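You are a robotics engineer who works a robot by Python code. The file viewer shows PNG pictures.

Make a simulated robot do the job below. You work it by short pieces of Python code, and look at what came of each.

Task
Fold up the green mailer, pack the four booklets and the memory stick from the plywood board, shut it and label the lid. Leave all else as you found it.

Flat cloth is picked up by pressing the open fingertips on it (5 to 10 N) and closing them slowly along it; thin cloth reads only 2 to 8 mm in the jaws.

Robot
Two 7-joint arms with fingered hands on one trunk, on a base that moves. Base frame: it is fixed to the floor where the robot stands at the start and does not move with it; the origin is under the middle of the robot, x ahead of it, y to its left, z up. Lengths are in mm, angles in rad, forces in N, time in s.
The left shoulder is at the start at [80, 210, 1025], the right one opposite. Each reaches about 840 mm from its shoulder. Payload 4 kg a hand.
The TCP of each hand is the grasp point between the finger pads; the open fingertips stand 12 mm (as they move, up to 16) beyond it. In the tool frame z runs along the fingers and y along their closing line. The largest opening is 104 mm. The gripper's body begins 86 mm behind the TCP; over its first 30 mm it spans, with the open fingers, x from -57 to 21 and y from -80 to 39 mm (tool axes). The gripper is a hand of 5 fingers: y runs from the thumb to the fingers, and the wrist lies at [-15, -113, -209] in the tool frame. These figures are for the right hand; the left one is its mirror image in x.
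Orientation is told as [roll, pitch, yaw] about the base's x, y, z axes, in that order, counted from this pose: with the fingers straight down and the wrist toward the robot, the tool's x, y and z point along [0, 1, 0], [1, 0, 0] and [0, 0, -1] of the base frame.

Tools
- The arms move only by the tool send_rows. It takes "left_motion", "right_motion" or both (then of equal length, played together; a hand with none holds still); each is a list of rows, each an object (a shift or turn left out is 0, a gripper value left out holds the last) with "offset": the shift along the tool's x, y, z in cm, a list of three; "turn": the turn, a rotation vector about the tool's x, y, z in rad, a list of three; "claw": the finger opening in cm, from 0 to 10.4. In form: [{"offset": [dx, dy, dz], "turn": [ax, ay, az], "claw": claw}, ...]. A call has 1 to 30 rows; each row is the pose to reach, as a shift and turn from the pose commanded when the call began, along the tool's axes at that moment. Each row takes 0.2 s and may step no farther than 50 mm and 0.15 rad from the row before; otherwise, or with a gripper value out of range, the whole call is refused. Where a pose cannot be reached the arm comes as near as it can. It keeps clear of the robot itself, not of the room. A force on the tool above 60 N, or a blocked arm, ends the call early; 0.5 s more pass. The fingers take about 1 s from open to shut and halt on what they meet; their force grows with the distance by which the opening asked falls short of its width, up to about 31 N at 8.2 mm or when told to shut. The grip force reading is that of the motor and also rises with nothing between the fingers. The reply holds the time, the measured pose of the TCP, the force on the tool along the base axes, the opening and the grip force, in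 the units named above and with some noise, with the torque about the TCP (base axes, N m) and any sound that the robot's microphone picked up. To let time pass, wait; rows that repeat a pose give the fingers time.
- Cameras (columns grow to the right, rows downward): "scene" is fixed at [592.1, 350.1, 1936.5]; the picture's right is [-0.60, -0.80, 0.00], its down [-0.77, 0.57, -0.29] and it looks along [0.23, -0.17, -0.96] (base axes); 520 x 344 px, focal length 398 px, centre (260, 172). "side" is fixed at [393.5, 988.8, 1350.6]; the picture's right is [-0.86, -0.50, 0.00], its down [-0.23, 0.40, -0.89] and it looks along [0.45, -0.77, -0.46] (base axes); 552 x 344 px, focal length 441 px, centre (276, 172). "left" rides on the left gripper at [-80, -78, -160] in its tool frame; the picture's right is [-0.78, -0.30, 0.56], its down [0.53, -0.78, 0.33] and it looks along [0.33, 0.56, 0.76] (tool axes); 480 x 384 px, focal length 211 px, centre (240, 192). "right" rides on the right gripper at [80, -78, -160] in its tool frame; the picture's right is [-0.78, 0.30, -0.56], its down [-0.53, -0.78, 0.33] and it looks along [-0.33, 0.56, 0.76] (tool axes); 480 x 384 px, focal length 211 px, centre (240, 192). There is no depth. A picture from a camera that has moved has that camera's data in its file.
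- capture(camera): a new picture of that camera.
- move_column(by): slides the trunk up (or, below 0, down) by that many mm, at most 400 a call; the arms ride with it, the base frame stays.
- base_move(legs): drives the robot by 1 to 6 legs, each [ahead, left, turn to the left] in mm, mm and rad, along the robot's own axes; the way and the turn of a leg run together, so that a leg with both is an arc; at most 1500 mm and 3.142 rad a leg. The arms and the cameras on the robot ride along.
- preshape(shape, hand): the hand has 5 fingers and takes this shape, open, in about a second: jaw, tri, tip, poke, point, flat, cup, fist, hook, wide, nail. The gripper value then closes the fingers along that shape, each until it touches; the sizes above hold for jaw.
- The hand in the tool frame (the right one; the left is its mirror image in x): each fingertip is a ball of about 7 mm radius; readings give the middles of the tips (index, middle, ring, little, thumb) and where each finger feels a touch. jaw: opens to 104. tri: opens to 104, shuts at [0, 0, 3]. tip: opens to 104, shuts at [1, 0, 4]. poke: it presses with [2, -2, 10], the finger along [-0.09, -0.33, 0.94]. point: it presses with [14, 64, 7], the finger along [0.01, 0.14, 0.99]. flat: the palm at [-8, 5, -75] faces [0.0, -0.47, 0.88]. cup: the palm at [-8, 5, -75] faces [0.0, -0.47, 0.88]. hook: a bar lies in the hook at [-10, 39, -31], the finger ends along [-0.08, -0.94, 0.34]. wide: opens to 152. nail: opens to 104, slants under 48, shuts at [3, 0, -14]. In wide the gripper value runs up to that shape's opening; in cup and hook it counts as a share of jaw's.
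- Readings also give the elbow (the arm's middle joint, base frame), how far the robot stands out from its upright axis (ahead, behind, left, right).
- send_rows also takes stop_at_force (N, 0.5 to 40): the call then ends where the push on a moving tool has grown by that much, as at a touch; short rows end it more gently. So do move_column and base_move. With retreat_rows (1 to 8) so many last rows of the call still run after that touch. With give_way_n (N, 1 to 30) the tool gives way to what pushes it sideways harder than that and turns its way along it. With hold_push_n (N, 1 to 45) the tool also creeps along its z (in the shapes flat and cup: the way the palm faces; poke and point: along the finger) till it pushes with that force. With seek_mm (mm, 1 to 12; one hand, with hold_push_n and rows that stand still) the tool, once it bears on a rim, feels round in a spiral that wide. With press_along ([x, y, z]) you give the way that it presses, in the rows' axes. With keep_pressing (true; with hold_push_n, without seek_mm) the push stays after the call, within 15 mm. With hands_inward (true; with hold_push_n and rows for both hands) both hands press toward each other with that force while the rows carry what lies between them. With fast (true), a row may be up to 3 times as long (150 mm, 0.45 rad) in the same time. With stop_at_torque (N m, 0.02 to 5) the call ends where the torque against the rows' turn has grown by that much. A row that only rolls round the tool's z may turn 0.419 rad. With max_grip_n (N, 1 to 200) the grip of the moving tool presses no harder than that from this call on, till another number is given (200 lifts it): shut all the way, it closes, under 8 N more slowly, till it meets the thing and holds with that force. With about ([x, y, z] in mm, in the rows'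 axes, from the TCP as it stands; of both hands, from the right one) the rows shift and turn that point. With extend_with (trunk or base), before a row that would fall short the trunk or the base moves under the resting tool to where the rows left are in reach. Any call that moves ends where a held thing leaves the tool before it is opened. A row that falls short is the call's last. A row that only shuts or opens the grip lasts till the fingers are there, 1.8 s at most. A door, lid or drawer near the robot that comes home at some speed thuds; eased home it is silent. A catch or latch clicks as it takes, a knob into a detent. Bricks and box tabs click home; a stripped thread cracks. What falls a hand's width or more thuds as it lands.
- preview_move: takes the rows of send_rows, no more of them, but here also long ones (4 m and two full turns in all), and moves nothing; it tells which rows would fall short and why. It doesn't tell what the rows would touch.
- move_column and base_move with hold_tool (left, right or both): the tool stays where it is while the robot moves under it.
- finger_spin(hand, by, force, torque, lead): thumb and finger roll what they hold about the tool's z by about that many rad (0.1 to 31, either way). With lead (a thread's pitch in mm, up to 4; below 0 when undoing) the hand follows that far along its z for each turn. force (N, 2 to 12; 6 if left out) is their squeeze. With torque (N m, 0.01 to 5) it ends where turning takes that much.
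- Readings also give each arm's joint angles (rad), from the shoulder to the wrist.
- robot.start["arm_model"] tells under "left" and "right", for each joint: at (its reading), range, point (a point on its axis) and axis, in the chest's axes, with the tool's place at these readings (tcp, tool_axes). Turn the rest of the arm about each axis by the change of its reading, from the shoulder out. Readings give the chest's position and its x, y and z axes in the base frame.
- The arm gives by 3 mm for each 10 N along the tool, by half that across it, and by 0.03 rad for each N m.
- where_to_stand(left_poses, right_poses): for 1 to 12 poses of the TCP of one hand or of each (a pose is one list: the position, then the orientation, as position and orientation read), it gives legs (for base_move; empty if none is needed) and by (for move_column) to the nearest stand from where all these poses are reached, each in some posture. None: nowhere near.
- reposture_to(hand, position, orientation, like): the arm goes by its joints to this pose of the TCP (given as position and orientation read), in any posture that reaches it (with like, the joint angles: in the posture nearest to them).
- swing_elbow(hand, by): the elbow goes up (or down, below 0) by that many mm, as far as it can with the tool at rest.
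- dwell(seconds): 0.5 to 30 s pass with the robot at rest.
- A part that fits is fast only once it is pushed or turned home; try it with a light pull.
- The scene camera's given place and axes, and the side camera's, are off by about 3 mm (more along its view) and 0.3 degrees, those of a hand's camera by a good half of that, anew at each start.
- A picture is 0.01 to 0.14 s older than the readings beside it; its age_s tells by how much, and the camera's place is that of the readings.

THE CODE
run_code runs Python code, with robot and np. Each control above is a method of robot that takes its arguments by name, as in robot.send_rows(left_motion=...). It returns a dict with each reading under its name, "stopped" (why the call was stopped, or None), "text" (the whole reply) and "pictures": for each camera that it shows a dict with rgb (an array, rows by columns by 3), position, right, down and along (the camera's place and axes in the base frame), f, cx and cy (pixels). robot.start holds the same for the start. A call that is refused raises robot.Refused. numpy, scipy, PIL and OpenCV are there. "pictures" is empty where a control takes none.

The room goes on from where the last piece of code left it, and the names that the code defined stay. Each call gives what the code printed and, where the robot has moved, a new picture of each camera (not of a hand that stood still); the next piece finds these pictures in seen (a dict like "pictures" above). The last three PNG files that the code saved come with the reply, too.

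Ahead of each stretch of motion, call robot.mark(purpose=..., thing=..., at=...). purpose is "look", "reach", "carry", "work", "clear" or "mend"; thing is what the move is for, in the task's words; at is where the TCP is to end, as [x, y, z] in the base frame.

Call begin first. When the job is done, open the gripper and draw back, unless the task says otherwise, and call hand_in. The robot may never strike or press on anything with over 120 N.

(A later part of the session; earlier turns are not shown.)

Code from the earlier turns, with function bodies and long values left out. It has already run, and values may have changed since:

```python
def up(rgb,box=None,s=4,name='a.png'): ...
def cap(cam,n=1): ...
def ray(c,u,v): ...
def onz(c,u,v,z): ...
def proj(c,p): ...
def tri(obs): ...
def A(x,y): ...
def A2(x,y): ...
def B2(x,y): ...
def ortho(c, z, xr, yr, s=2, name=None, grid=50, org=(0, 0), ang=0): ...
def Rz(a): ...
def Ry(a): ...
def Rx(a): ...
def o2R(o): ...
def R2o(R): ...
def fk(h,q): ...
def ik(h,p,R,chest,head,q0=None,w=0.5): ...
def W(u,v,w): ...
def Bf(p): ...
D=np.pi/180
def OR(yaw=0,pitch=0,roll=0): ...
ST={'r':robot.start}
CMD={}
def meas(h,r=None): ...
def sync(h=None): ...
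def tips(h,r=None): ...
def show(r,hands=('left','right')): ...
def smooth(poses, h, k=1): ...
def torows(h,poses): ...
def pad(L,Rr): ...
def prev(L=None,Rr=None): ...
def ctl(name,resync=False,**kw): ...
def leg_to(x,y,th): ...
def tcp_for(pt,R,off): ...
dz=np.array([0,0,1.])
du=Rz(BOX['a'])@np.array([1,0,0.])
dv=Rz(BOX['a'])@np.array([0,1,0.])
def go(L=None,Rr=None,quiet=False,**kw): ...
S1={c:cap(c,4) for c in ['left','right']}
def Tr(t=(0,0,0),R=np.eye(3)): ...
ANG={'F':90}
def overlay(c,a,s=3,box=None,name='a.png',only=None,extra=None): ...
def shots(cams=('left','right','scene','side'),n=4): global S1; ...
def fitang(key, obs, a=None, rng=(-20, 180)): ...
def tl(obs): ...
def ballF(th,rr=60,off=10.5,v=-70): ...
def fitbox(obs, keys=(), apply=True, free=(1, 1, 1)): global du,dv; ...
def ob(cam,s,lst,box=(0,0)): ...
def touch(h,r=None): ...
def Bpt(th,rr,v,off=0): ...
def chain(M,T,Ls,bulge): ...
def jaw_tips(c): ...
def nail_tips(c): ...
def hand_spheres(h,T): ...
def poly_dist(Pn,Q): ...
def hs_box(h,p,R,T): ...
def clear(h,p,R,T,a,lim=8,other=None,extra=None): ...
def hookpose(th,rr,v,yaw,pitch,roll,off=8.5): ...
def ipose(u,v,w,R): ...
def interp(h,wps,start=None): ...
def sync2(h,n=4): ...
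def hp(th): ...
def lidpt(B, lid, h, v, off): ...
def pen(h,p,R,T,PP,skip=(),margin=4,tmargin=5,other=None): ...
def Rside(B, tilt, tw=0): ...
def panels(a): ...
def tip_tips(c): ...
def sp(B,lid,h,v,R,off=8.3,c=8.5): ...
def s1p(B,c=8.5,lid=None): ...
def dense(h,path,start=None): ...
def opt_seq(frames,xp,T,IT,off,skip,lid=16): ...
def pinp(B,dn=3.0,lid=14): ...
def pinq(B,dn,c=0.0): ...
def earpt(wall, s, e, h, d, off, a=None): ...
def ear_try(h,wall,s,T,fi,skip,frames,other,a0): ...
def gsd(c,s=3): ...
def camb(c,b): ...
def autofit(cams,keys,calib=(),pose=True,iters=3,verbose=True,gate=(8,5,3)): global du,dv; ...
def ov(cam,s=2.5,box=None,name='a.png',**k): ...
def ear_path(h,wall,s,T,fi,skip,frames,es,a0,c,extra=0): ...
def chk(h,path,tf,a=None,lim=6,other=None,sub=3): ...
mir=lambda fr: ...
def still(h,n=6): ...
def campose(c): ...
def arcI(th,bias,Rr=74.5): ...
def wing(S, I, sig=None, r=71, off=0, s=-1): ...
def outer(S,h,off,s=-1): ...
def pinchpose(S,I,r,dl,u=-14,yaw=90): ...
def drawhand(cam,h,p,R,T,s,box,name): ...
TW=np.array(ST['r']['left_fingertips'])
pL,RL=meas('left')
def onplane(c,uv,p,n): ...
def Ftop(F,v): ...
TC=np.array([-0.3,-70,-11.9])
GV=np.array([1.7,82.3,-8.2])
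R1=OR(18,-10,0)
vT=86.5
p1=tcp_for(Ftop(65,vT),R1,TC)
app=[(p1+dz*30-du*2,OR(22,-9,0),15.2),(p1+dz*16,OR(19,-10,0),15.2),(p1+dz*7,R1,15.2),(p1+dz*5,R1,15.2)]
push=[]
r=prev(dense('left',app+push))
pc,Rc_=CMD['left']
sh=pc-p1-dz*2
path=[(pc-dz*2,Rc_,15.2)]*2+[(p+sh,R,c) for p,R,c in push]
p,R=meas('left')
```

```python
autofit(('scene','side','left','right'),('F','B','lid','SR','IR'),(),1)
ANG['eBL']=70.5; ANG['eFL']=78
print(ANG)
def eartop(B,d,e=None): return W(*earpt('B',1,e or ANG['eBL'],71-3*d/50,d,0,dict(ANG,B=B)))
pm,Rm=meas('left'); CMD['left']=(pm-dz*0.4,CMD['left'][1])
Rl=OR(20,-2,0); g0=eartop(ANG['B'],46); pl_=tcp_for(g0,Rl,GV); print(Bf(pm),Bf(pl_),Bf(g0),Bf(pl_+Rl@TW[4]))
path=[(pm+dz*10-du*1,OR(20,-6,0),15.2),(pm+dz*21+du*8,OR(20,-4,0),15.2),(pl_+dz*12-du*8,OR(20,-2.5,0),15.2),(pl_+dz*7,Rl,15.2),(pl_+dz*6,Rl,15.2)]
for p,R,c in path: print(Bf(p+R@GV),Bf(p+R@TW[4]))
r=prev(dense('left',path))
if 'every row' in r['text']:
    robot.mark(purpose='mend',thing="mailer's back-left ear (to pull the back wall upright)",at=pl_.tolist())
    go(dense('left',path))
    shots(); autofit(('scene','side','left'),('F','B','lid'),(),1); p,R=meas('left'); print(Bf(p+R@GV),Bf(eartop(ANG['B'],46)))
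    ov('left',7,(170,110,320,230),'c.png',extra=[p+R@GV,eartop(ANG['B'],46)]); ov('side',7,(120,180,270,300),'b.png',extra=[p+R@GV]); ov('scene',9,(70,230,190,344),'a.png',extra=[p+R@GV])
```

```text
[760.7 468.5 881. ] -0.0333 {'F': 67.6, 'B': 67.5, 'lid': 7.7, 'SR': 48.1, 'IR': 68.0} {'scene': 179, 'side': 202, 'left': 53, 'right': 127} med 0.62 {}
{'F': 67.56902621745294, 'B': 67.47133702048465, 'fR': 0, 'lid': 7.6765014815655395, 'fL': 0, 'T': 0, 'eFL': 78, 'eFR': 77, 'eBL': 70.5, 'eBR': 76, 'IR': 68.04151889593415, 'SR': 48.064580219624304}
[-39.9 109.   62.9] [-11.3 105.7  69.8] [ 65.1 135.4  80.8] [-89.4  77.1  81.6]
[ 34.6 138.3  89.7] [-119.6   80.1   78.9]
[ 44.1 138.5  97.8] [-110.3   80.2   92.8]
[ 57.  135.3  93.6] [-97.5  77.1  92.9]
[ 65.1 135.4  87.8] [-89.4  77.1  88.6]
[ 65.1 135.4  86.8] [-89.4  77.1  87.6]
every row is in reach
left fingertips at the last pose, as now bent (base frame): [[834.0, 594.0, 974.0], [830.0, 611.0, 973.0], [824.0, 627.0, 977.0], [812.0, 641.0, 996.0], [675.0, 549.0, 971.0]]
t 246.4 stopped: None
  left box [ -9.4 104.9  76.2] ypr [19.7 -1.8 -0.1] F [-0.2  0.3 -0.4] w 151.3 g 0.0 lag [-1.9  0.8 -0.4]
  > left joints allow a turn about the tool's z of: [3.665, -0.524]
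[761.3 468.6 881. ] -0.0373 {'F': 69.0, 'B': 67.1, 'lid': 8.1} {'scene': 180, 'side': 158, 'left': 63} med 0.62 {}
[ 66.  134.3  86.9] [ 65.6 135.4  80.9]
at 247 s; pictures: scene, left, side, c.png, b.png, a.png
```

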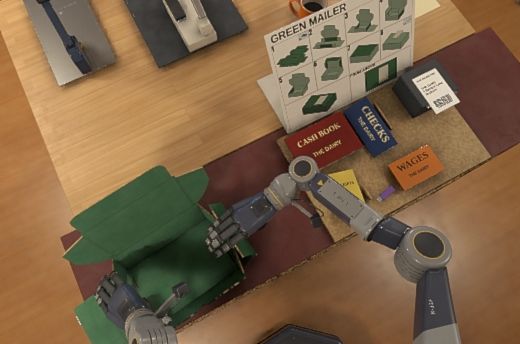

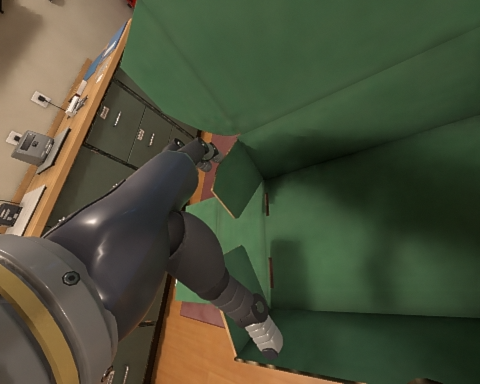

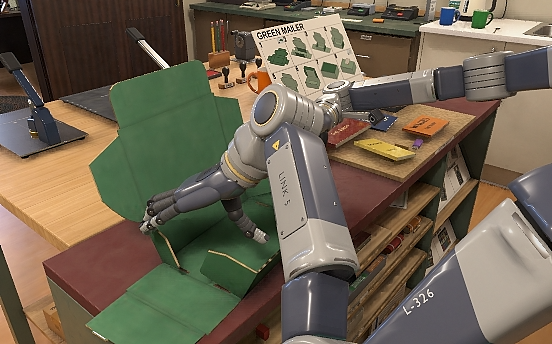

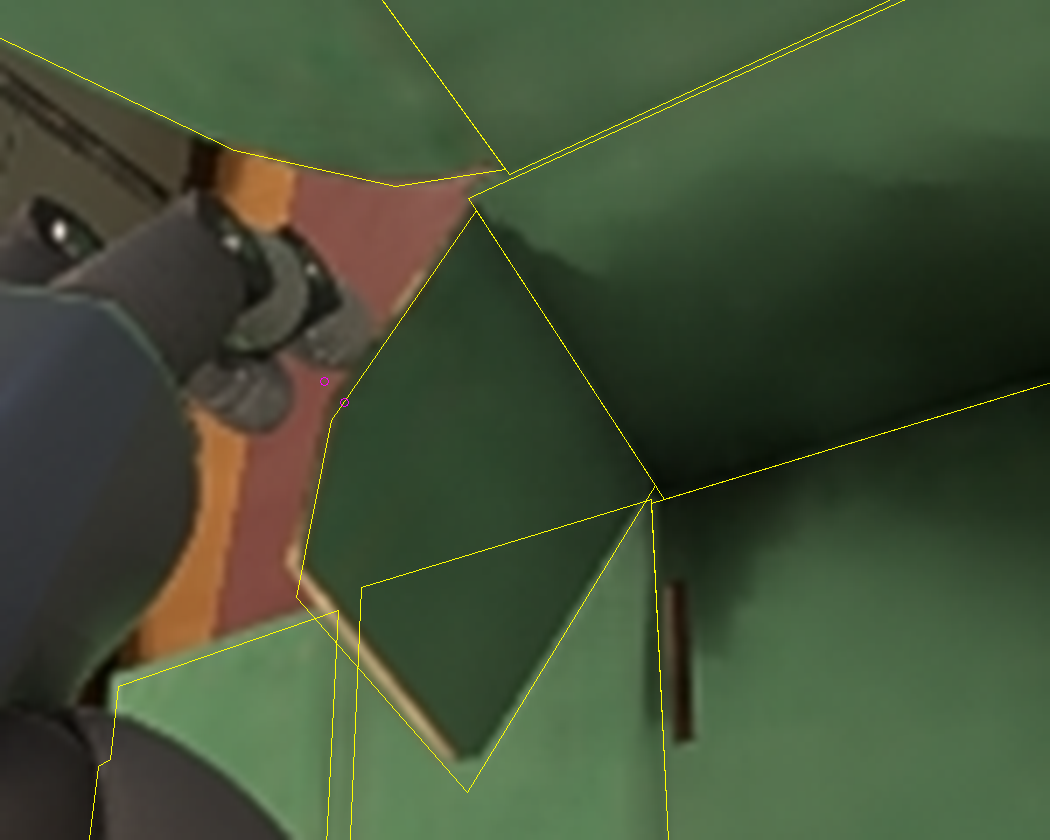

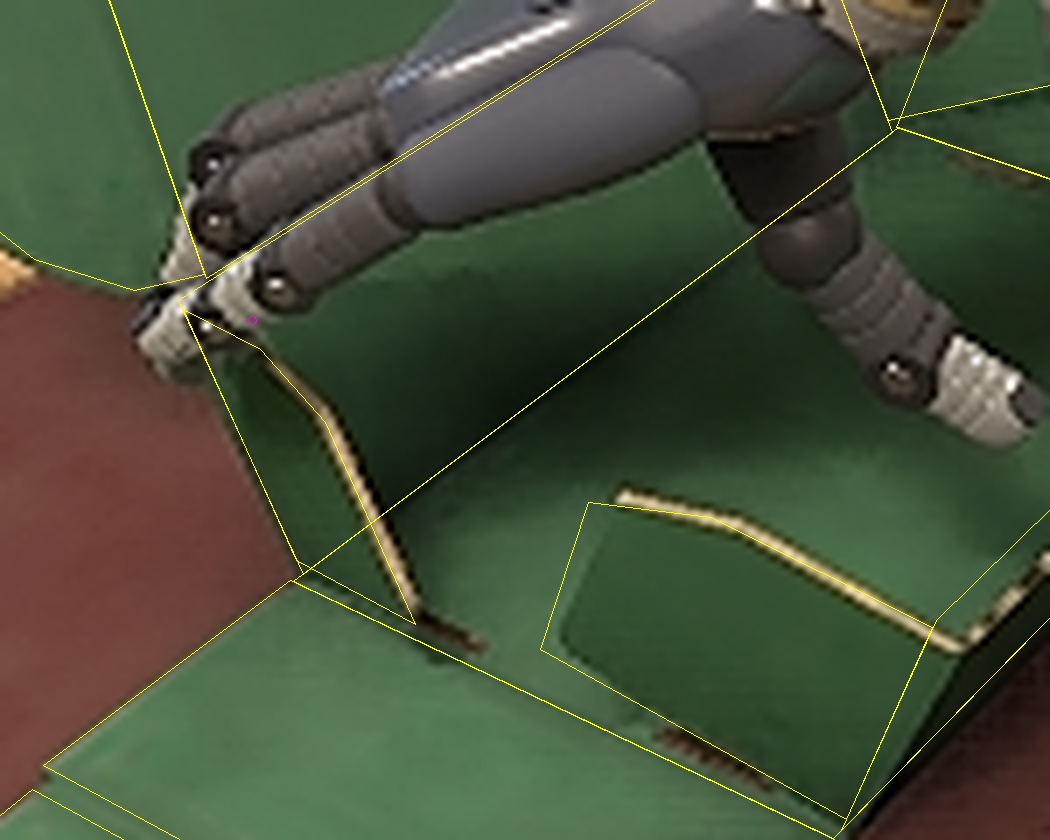

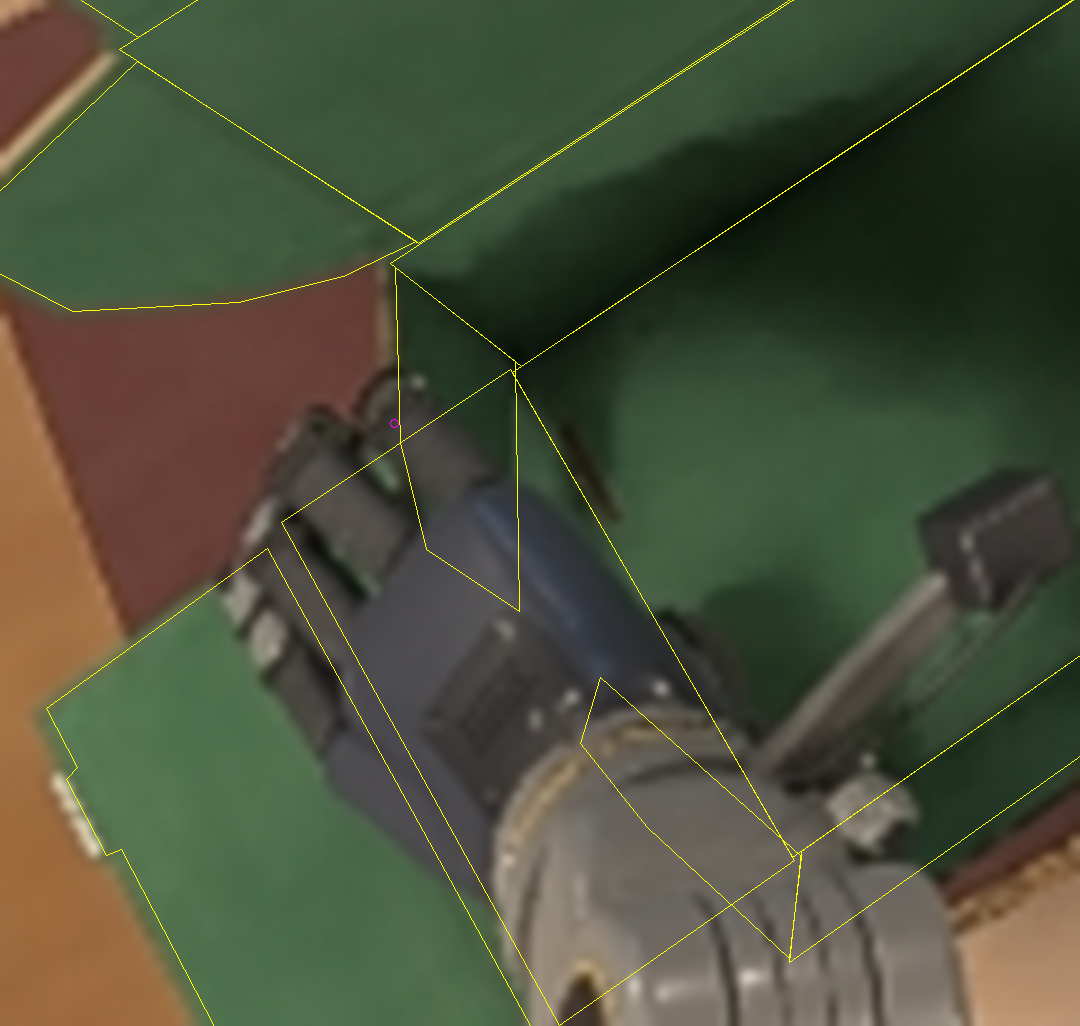

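```python
ANG['F']=65.5
pm,Rm=meas('left'); err=CMD['left'][0]-pm; print(err)
off=dv*1.2+du*0.5+err*0.6
path=[]
for B,dzz,yw,pt in [(67,2.5,20,-2,),(67,-1,20,-1.7),(70,-1.8,20,-1.3),(74,-1.8,19.5,-0.6),(78,-1.8,19,0.3),(82,-1.8,18.3,1.2),(86,-1.8,17.5,2),(90,-1.8,17,2),(92.5,-1.8,16.5,1.2),(92.5,-1.8,16.5,0.5)]:
    R=OR(yw,pt,0); p=tcp_for(eartop(B,42),R,GV)+off+dz*dzz; path.append((p,R,15.2)); print(B,Bf(p+R@GV),Bf(p+R@TW[4]))
robot.mark(purpose='work',thing="mailer's back wall (upright, by its ear)",at=path[-1][0].tolist())
go(path)
shots(); ANG['B']=90; autofit(('scene','side','left'),('F','B','lid'),(),1); p,R=meas('left'); print(Bf(p+R@GV),Bf(eartop(ANG['B'],42)),Bf(p+R@TW[4]),Bf(Ftop(ANG['F'],90)))
ov('left',2.5,None,'c.png',extra=[p+R@GV]); ov('side',5,(120,130,340,320),'b.png',extra=[p+R@GV]); ov('right',2.5,None,'a.png')
```

```text
[-1.9  0.9 -0.4]
67 [ 68.7 135.7  82. ] [-85.8  77.4  82.7]
67 [ 68.7 135.7  78.5] [-85.8  77.4  80.1]
70 [ 64.6 135.7  77. ] [-89.9  77.5  79.8]
74 [ 59.2 135.7  75.9] [-95.8  78.8  80.7]
78 [ 53.9 135.7  74.4] [-101.5   80.2   81.7]
82 [ 48.7 135.7  72.5] [-107.2   82.2   82.4]
86 [ 43.6 135.7  70.2] [-112.8   84.4   82.5]
90 [ 38.8 135.7  67.6] [-118.2   85.7   79.9]
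92.5 [ 35.8 135.7  65.8] [-121.7   87.1   75.8]
92.5 [ 35.8 135.7  65.8] [-121.8   87.    73.8]
t 249.7 stopped: None
  left box [-40.6 111.5  62.4] ypr [16.2  0.2 -0.1] F [-1.   1.5  3.6] w 151.7 g 0.1 lag [-2.  -0.8 -4. ]
  > left_touch: [[-4.2, 90.7, -11.9], [5.8, 81.6, -9.5], -, -, -]
  > left joints allow a turn about the tool's z of: [3.84, -0.524]
[760.9 467.7 881. ] -0.0347 {'F': 68.2, 'B': 84.2, 'lid': 11.0} {'scene': 166, 'side': 158, 'left': 45} med 0.52 {}
[ 38.7 137.   70.4] [ 46.6 134.   73.4] [-119.3   89.5   77.3] [-107.5   90.    69. ]
at 251 s; pictures: scene, left, side, c.png, b.png, a.png
```

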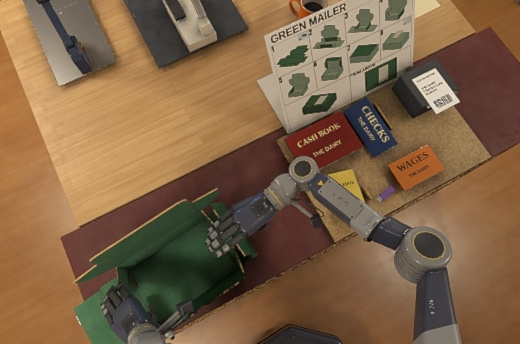

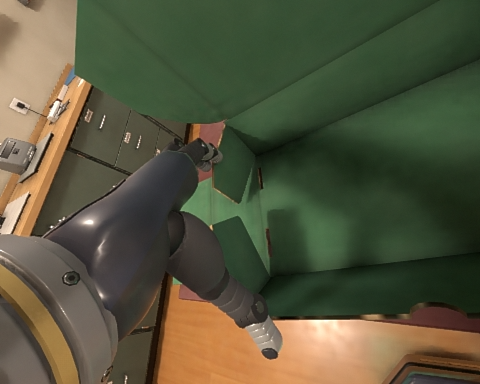

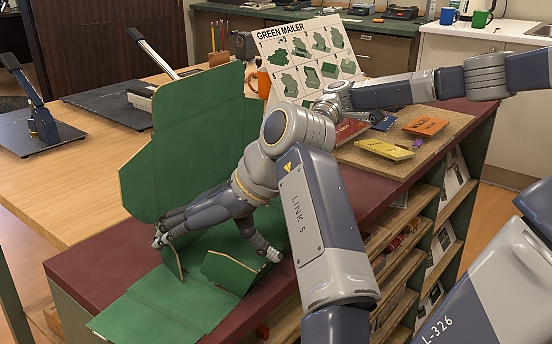

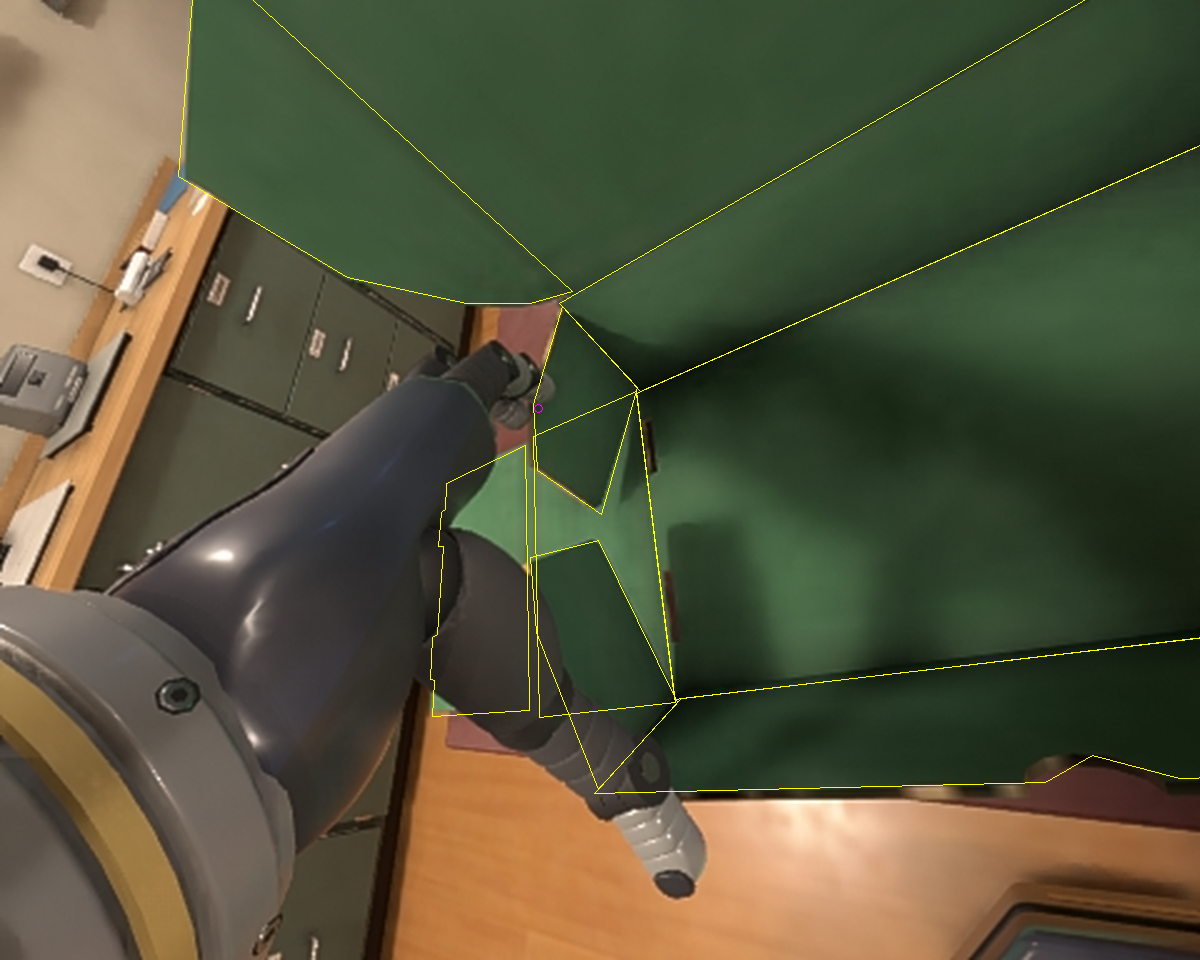

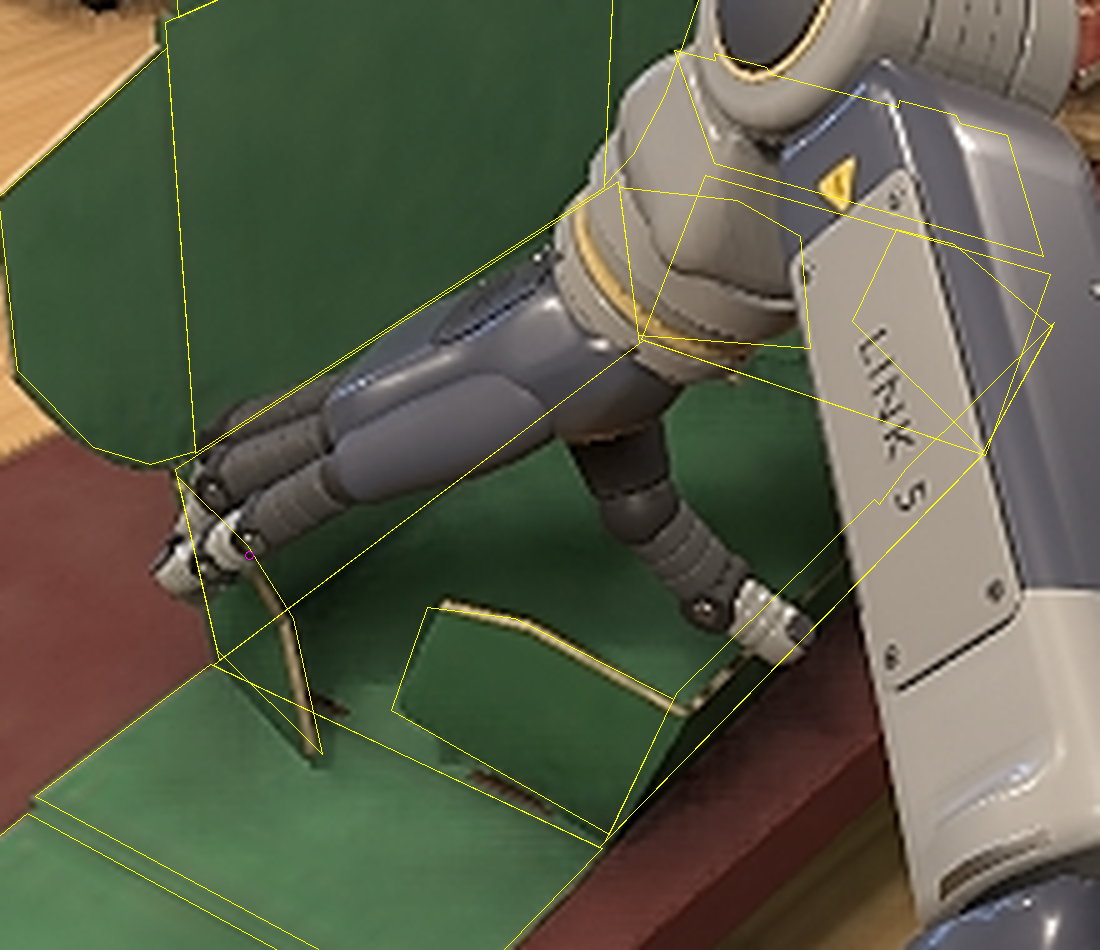

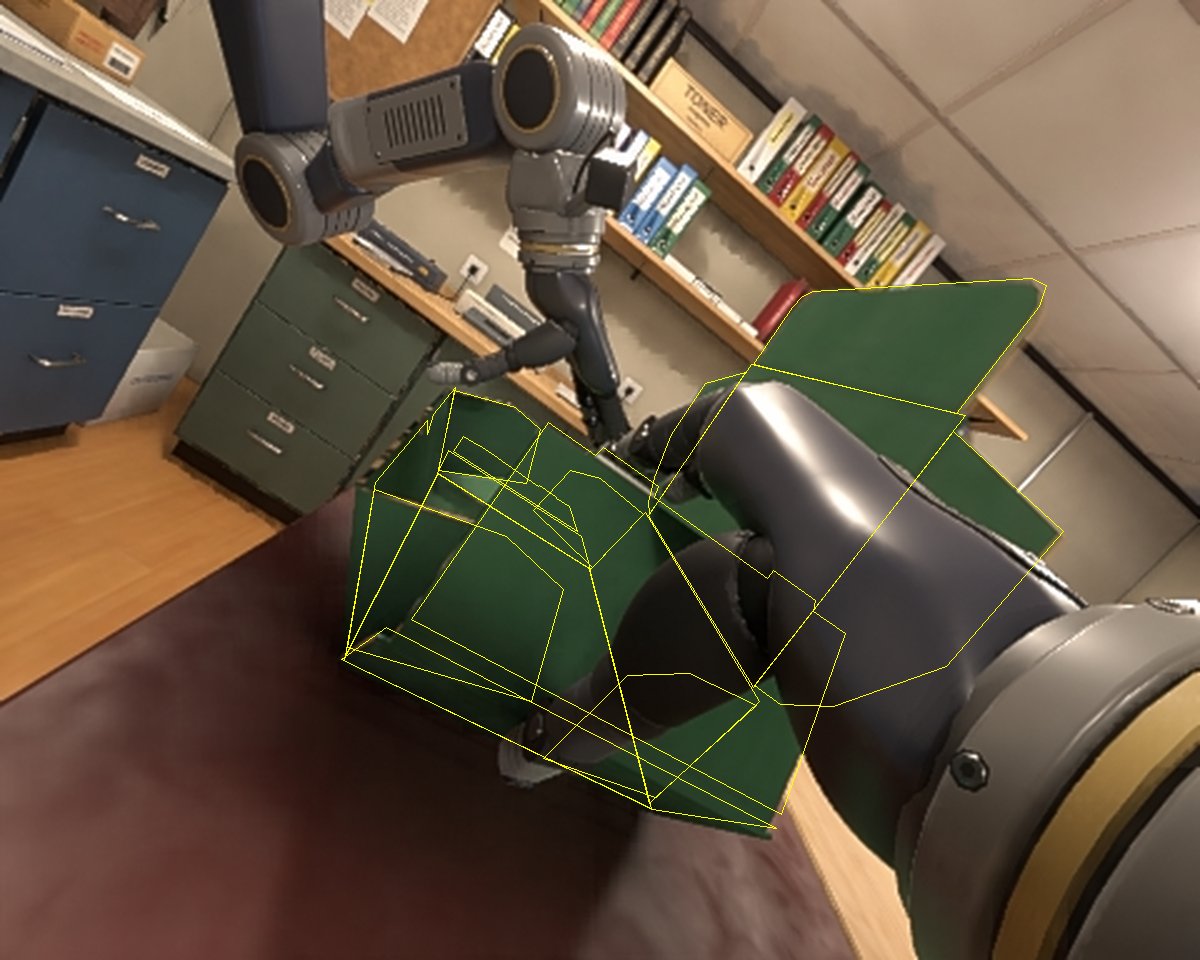

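```python
def wide_geo(c):
    x=c*10-104; zt=0.5*((2-0.1*x-0.00477*x*x)+(-92+np.sqrt(97.6**2-(c*5+7-25)**2))); zg=zt+1
    an=np.interp(c,[10.4,15.2],[36,57])*D; ax=np.array([0,np.sin(an),-np.cos(an)]); nn=np.array([0,np.cos(an),np.sin(an)])
    return np.array([-0.3,-(c*5+7),zt])+7*ax+8.3*nn, np.array([1.7,c*5+6.3,zg+5])
def wide_pose(c,g,tu_w,yaw):
    # groove at g (world), thumb contact at height tu_w
    t,gv=wide_geo(c)
    f=lambda pt:(g+OR(yaw,pt,0)@(t-gv))[2]-881-tu_w
    from scipy.optimize import brentq
    pt=brentq(f,-20,20); R=OR(yaw,pt,0); return tcp_for(g,R,gv),R,pt,Bf(g+R@(t-gv))
pc,Rc_=CMD['left']; g1=pc+Rc_@wide_geo(15.2)[1]; print(Bf(g1),wide_geo(15.2))
lagz=-3.0   # thumb end stands this much above the command
path=[]
for c,gu,gw,tw in [(15.2,0,0,69.5),(15.2,-0.5,-0.3,67),(14.8,-1,-0.5,68),(14.4,-1.4,-0.8,69.5),(14.0,-1.8,-1,71),(13.7,-2,-1.2,72),(13.7,-2,-1.2,72)]:
    p,R,pt,tb=wide_pose(c,g1+du*gu+dz*gw,tw+lagz,16.5); path.append((p,R,c)); print(c,round(pt,1),tb)
robot.mark(purpose='work',thing="mailer's front wall (upright)",at=path[-1][0].tolist())
go(path); print(ST['r']['left_fingertips'])
shots(); ANG['F']=76; autofit(('scene','side','left','right'),('F','B','lid'),(),1); p,R=meas('left'); t,gv=wide_geo(13.7); print(Bf(p+R@gv),Bf(p+R@t),Bf(Ftop(ANG['F'],90)))
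ov('left',2.5,None,'c.png',extra=[p+R@gv,p+R@t]); ov('side',5,(120,130,340,320),'b.png'); ov('right',5,(120,110,320,290),'a.png')
```

```text
[ 36.6 136.6  65.3] (array([ -0.3, -72.6, -10.5]), array([ 1.7, 82.3, -7.6]))
15.2 -0.6 [-111.4   90.7   66.5]
15.2 -1.4 [-111.9   90.7   64. ]
14.8 -1.1 [-108.5   91.8   65. ]
14.4 -0.6 [-105.    93.    66.5]
14.0 -0.0 [-101.4   94.1   68. ]
13.7 0.4 [-98.7  95.   69. ]
13.7 0.4 [-98.7  95.   69. ]
t 252.7 stopped: None
  left box [-35.1 114.5  63.5] ypr [16.4  0.4 -0. ] F [-0.3  0.1  0.8] w 143.6 g 5.1 lag [-1.6 -0.8 -0.4]
  > left_touch: [-, [7.4, 77.4, -6.0], -, -, [-0.9, -65.7, -6.5]]
  > left joints allow a turn about the tool's z of: [3.84, -0.524]
[[-6.0, 75.2, -9.4], [12.3, 78.1, -9.9], [27.3, 76.5, -10.4], [43.9, 73.0, -31.0], [0.2, -73.3, -6.5]]
[761.3 468.2 881. ] -0.0453 {'F': 77.3, 'B': 87.0, 'lid': 10.4} {'scene': 147, 'side': 150, 'left': 44, 'right': 148} med 0.58 {}
[ 34.4 137.1  64.5] [-98.5  94.4  69.5] [-96.4  90.   72.6]
at 254 s; pictures: scene, left, side, c.png, b.png, a.png
```

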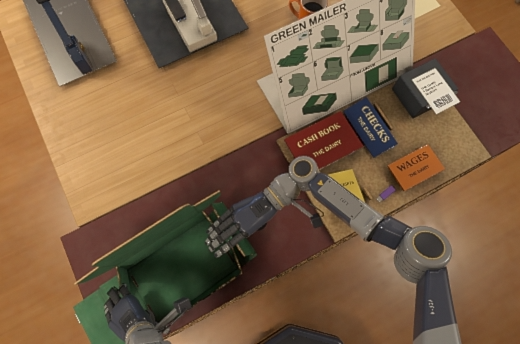

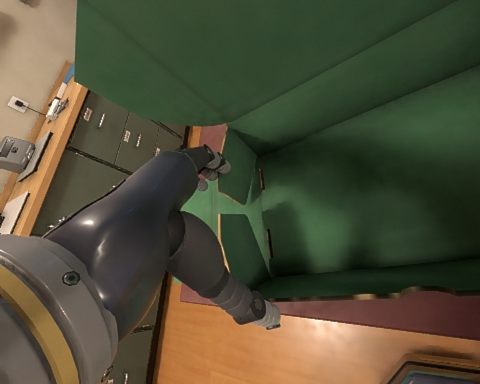

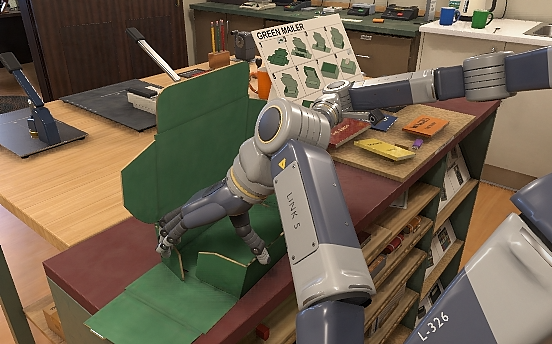

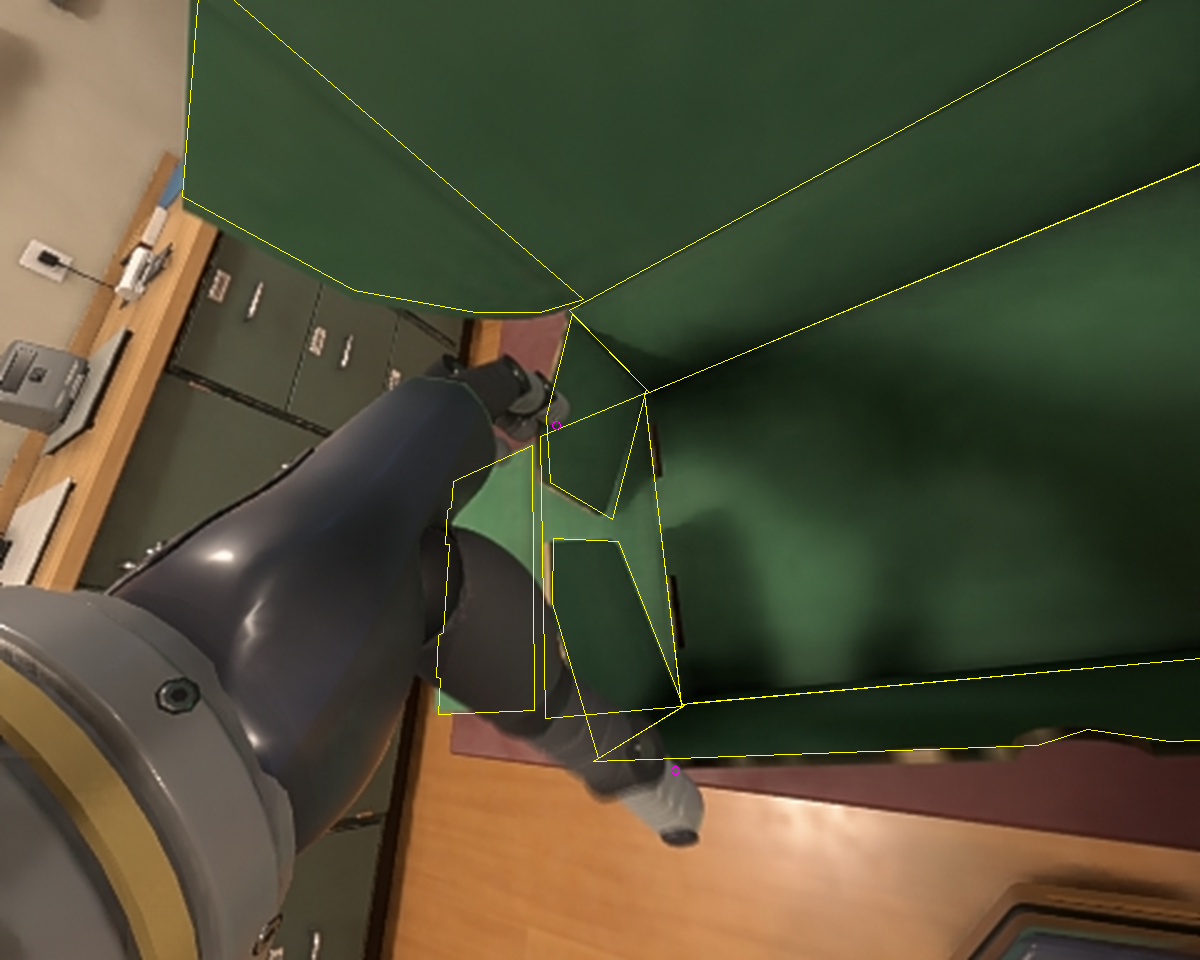

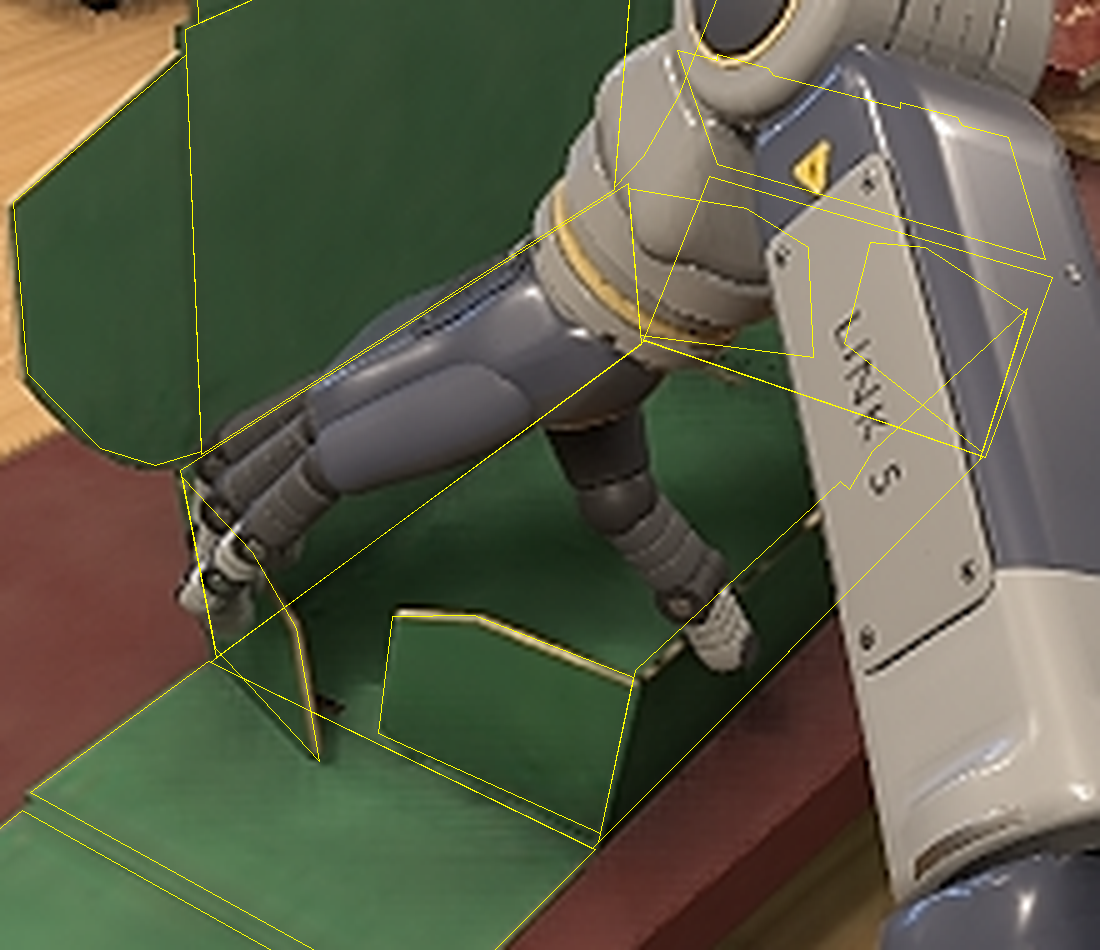

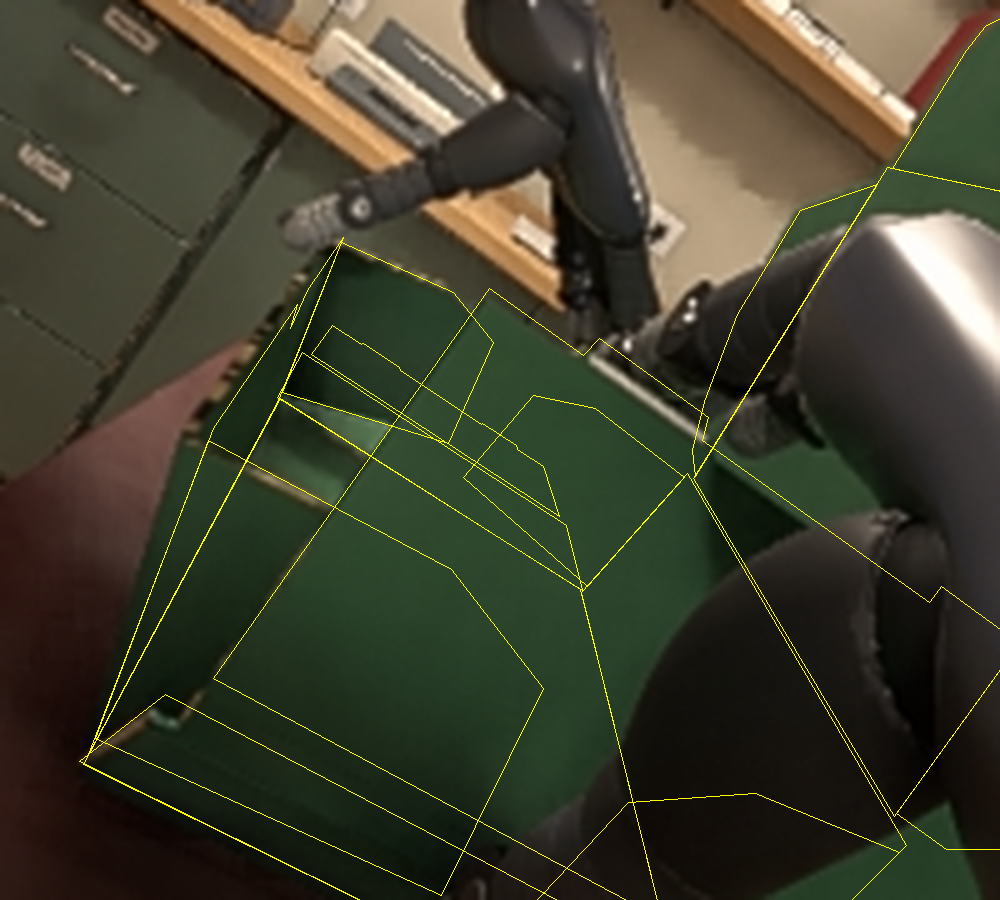

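```python
path=[]
for c,gu,gw,tw in [(13.3,-2,-1.4,70),(12.9,-2,-1.6,70.7),(12.5,-2,-1.8,71.2),(12.15,-2,-2,71.2),(12.15,-2,-2,71),(12.15,-2,-2,71),(12.15,-2,-2,71)]:
    p,R,pt,tb=wide_pose(c,g1+du*gu+dz*gw,tw,16.5); path.append((p,R,c)); print(c,round(pt,1),tb)
go(path); print(ST['r']['left_fingertips'])
shots(); ANG['F']=86; autofit(('scene','side','left','right'),('F','B','lid','SR','IR'),(),1); p,R=meas('left')
ov('left',2.5,None,'c.png'); ov('side',5,(120,130,340,320),'b.png'); ov('right',4,(120,110,360,350),'a.png')
```

```text
13.3 0.7 [-96.6  96.1  70. ]
12.9 1.0 [-92.7  97.2  70.7]
12.5 1.2 [-88.8  98.4  71.2]
12.15 1.2 [-85.4  99.4  71.2]
12.15 1.1 [-85.4  99.4  71. ]
12.15 1.1 [-85.4  99.4  71. ]
12.15 1.1 [-85.4  99.4  71. ]
t 257.0 stopped: stopped in row 4 (left hand): the held thing left the tool; the commanded pose is now the measured one
  left box [-32.5 115.7  67. ] ypr [16.4  1.1  0.1] F [-0.4  0.3  0. ] w 108.0 g 22.1 lag [ 0.1 -0.1  0. ]
  > left_touch: [-, -, -, -, [-3.5, -35.3, -0.9]]
  > left joints allow a turn about the tool's z of: [3.665, -0.524]
  > stopped in row 4 (left hand): the held thing left the tool; the commanded pose is now the measured one
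[[-6.3, 54.8, 1.8], [10.9, 62.6, -0.5], [26.8, 67.7, -5.4], [42.8, 65.9, -25.0], [0.6, -41.0, 2.1]]
[766.9 470.  881. ] -0.0482 {'F': 88.0, 'B': 91.4, 'lid': 6.5, 'SR': 56.0, 'IR': 79.2} {'scene': 90, 'side': 26, 'left': 20, 'right': 64} med 1.34 {}
at 258 s; pictures: scene, left, side, c.png, b.png, a.png
```

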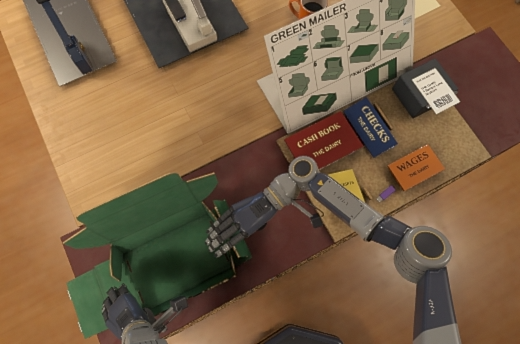

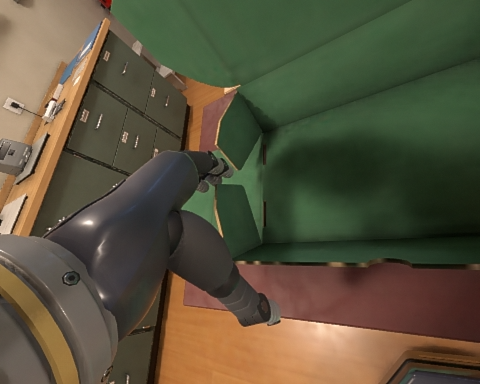

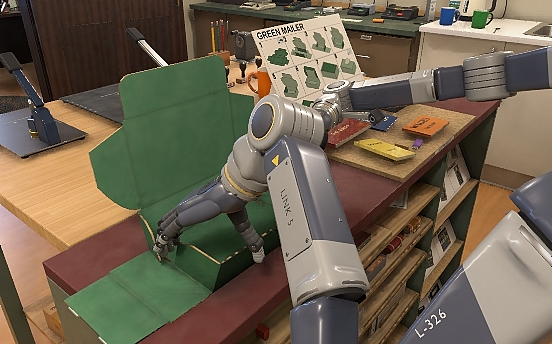

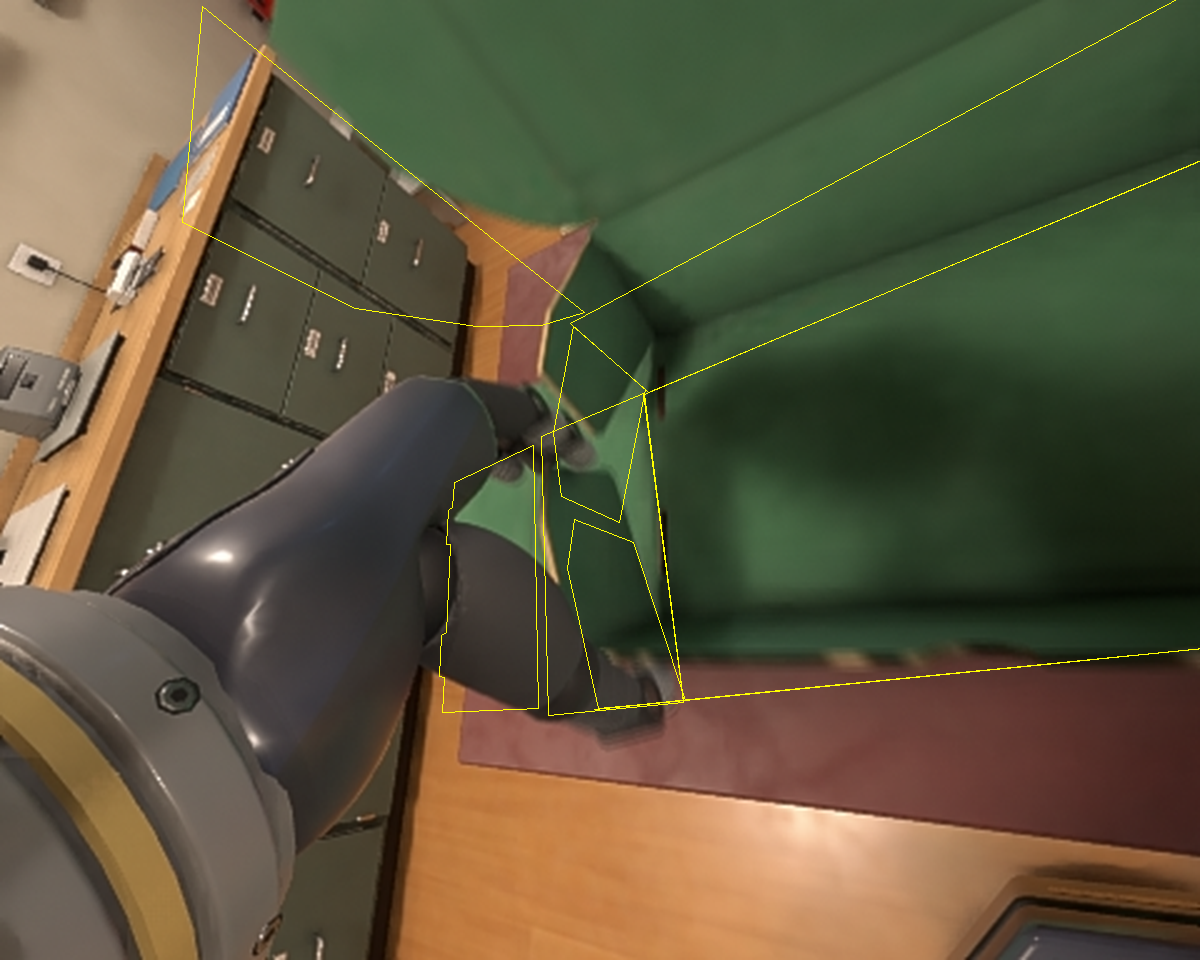

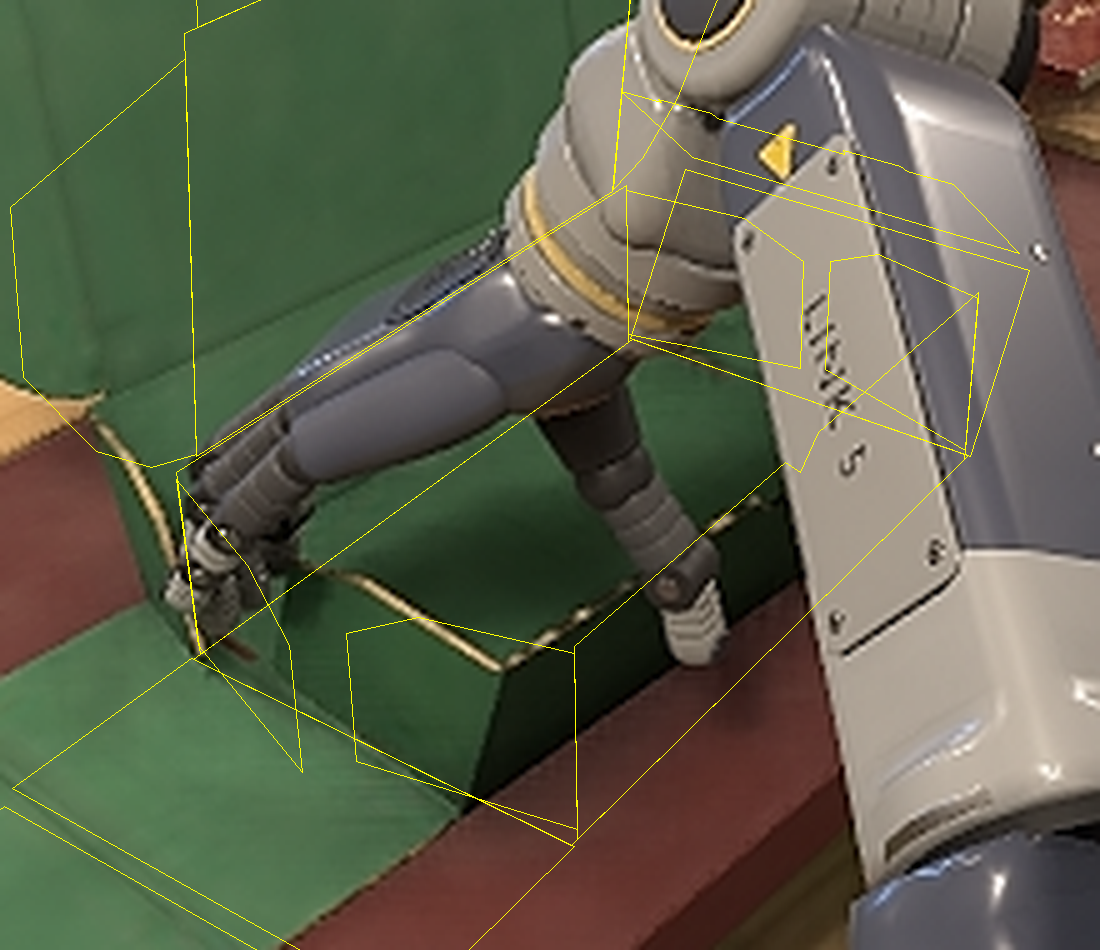

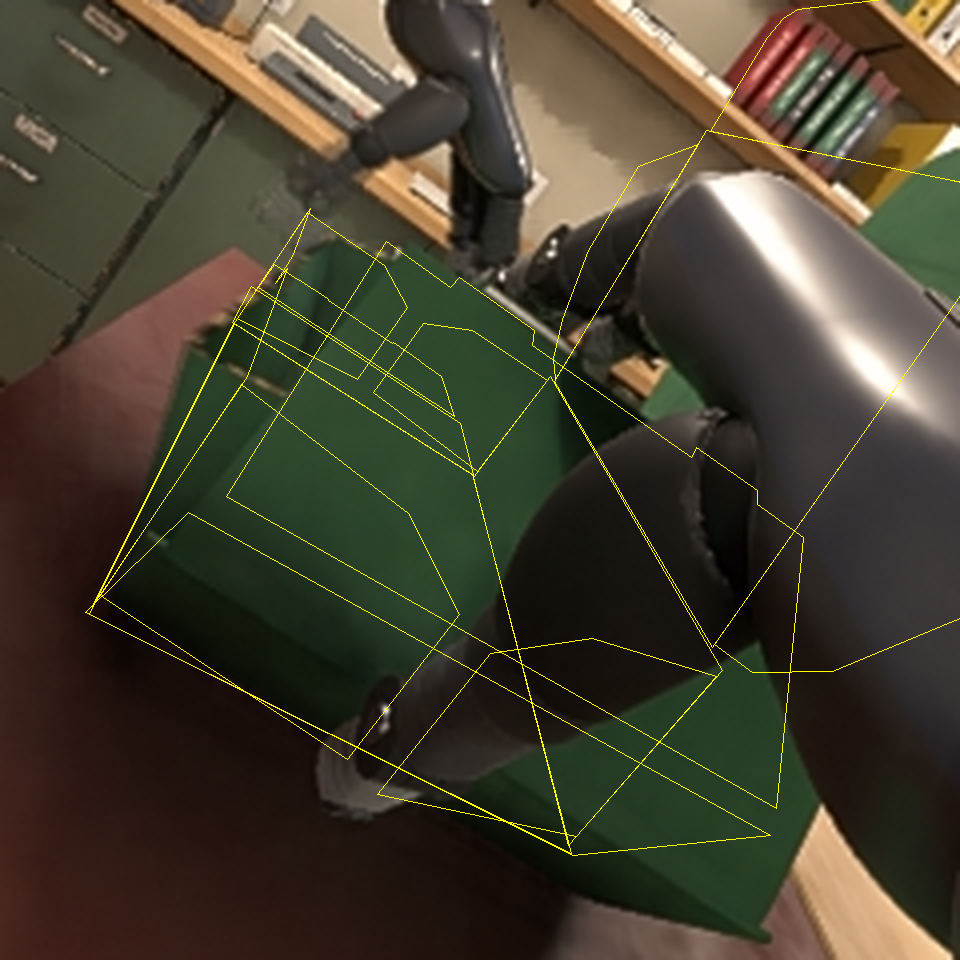

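```python
ctl('dwell',seconds=0.5); print(ST['r']['left_fingertips'],ST['r']['right_fingertips'])
shots()
up(S1['scene']['rgb'],(50,160,290,344),5,'a.png'); up(S1['left']['rgb'],None,2.5,'c.png'); up(S1['right']['rgb'],None,2.5,'b.png')
```

```text
t 260.6 stopped: None
  left box [-38.2 113.4  66.9] ypr [16.6  1.1  0.1] F [0.8 0.1 1.4] w 122.1 g 0.0 lag [-0.1  0.   0.1]
  right box [ -29.7 -140.4   87.6] ypr [ 93.1 -43.8   0.2] F [-0.3 -0.2 -0.4] w 97.7 g 0.0 lag [ 1.3 -1.4 -0.6]
  > left_mean force: [-0.25, -0.23, -0.34]
  > right_mean force: [0.03, -0.09, -0.2]
[[-6.1, 66.9, -1.6], [11.1, 68.2, -0.9], [26.8, 67.7, -5.4], [43.5, 65.5, -24.8], [0.4, -67.4, -2.2]] [[5.8, 54.9, 4.0], [-11.3, 58.9, 3.8], [-27.7, 59.9, 0.8], [-43.3, 58.3, -18.9], [-0.4, -61.0, 1.0]]
at 262 s; pictures: scene, side, a.png, c.png, b.png
```

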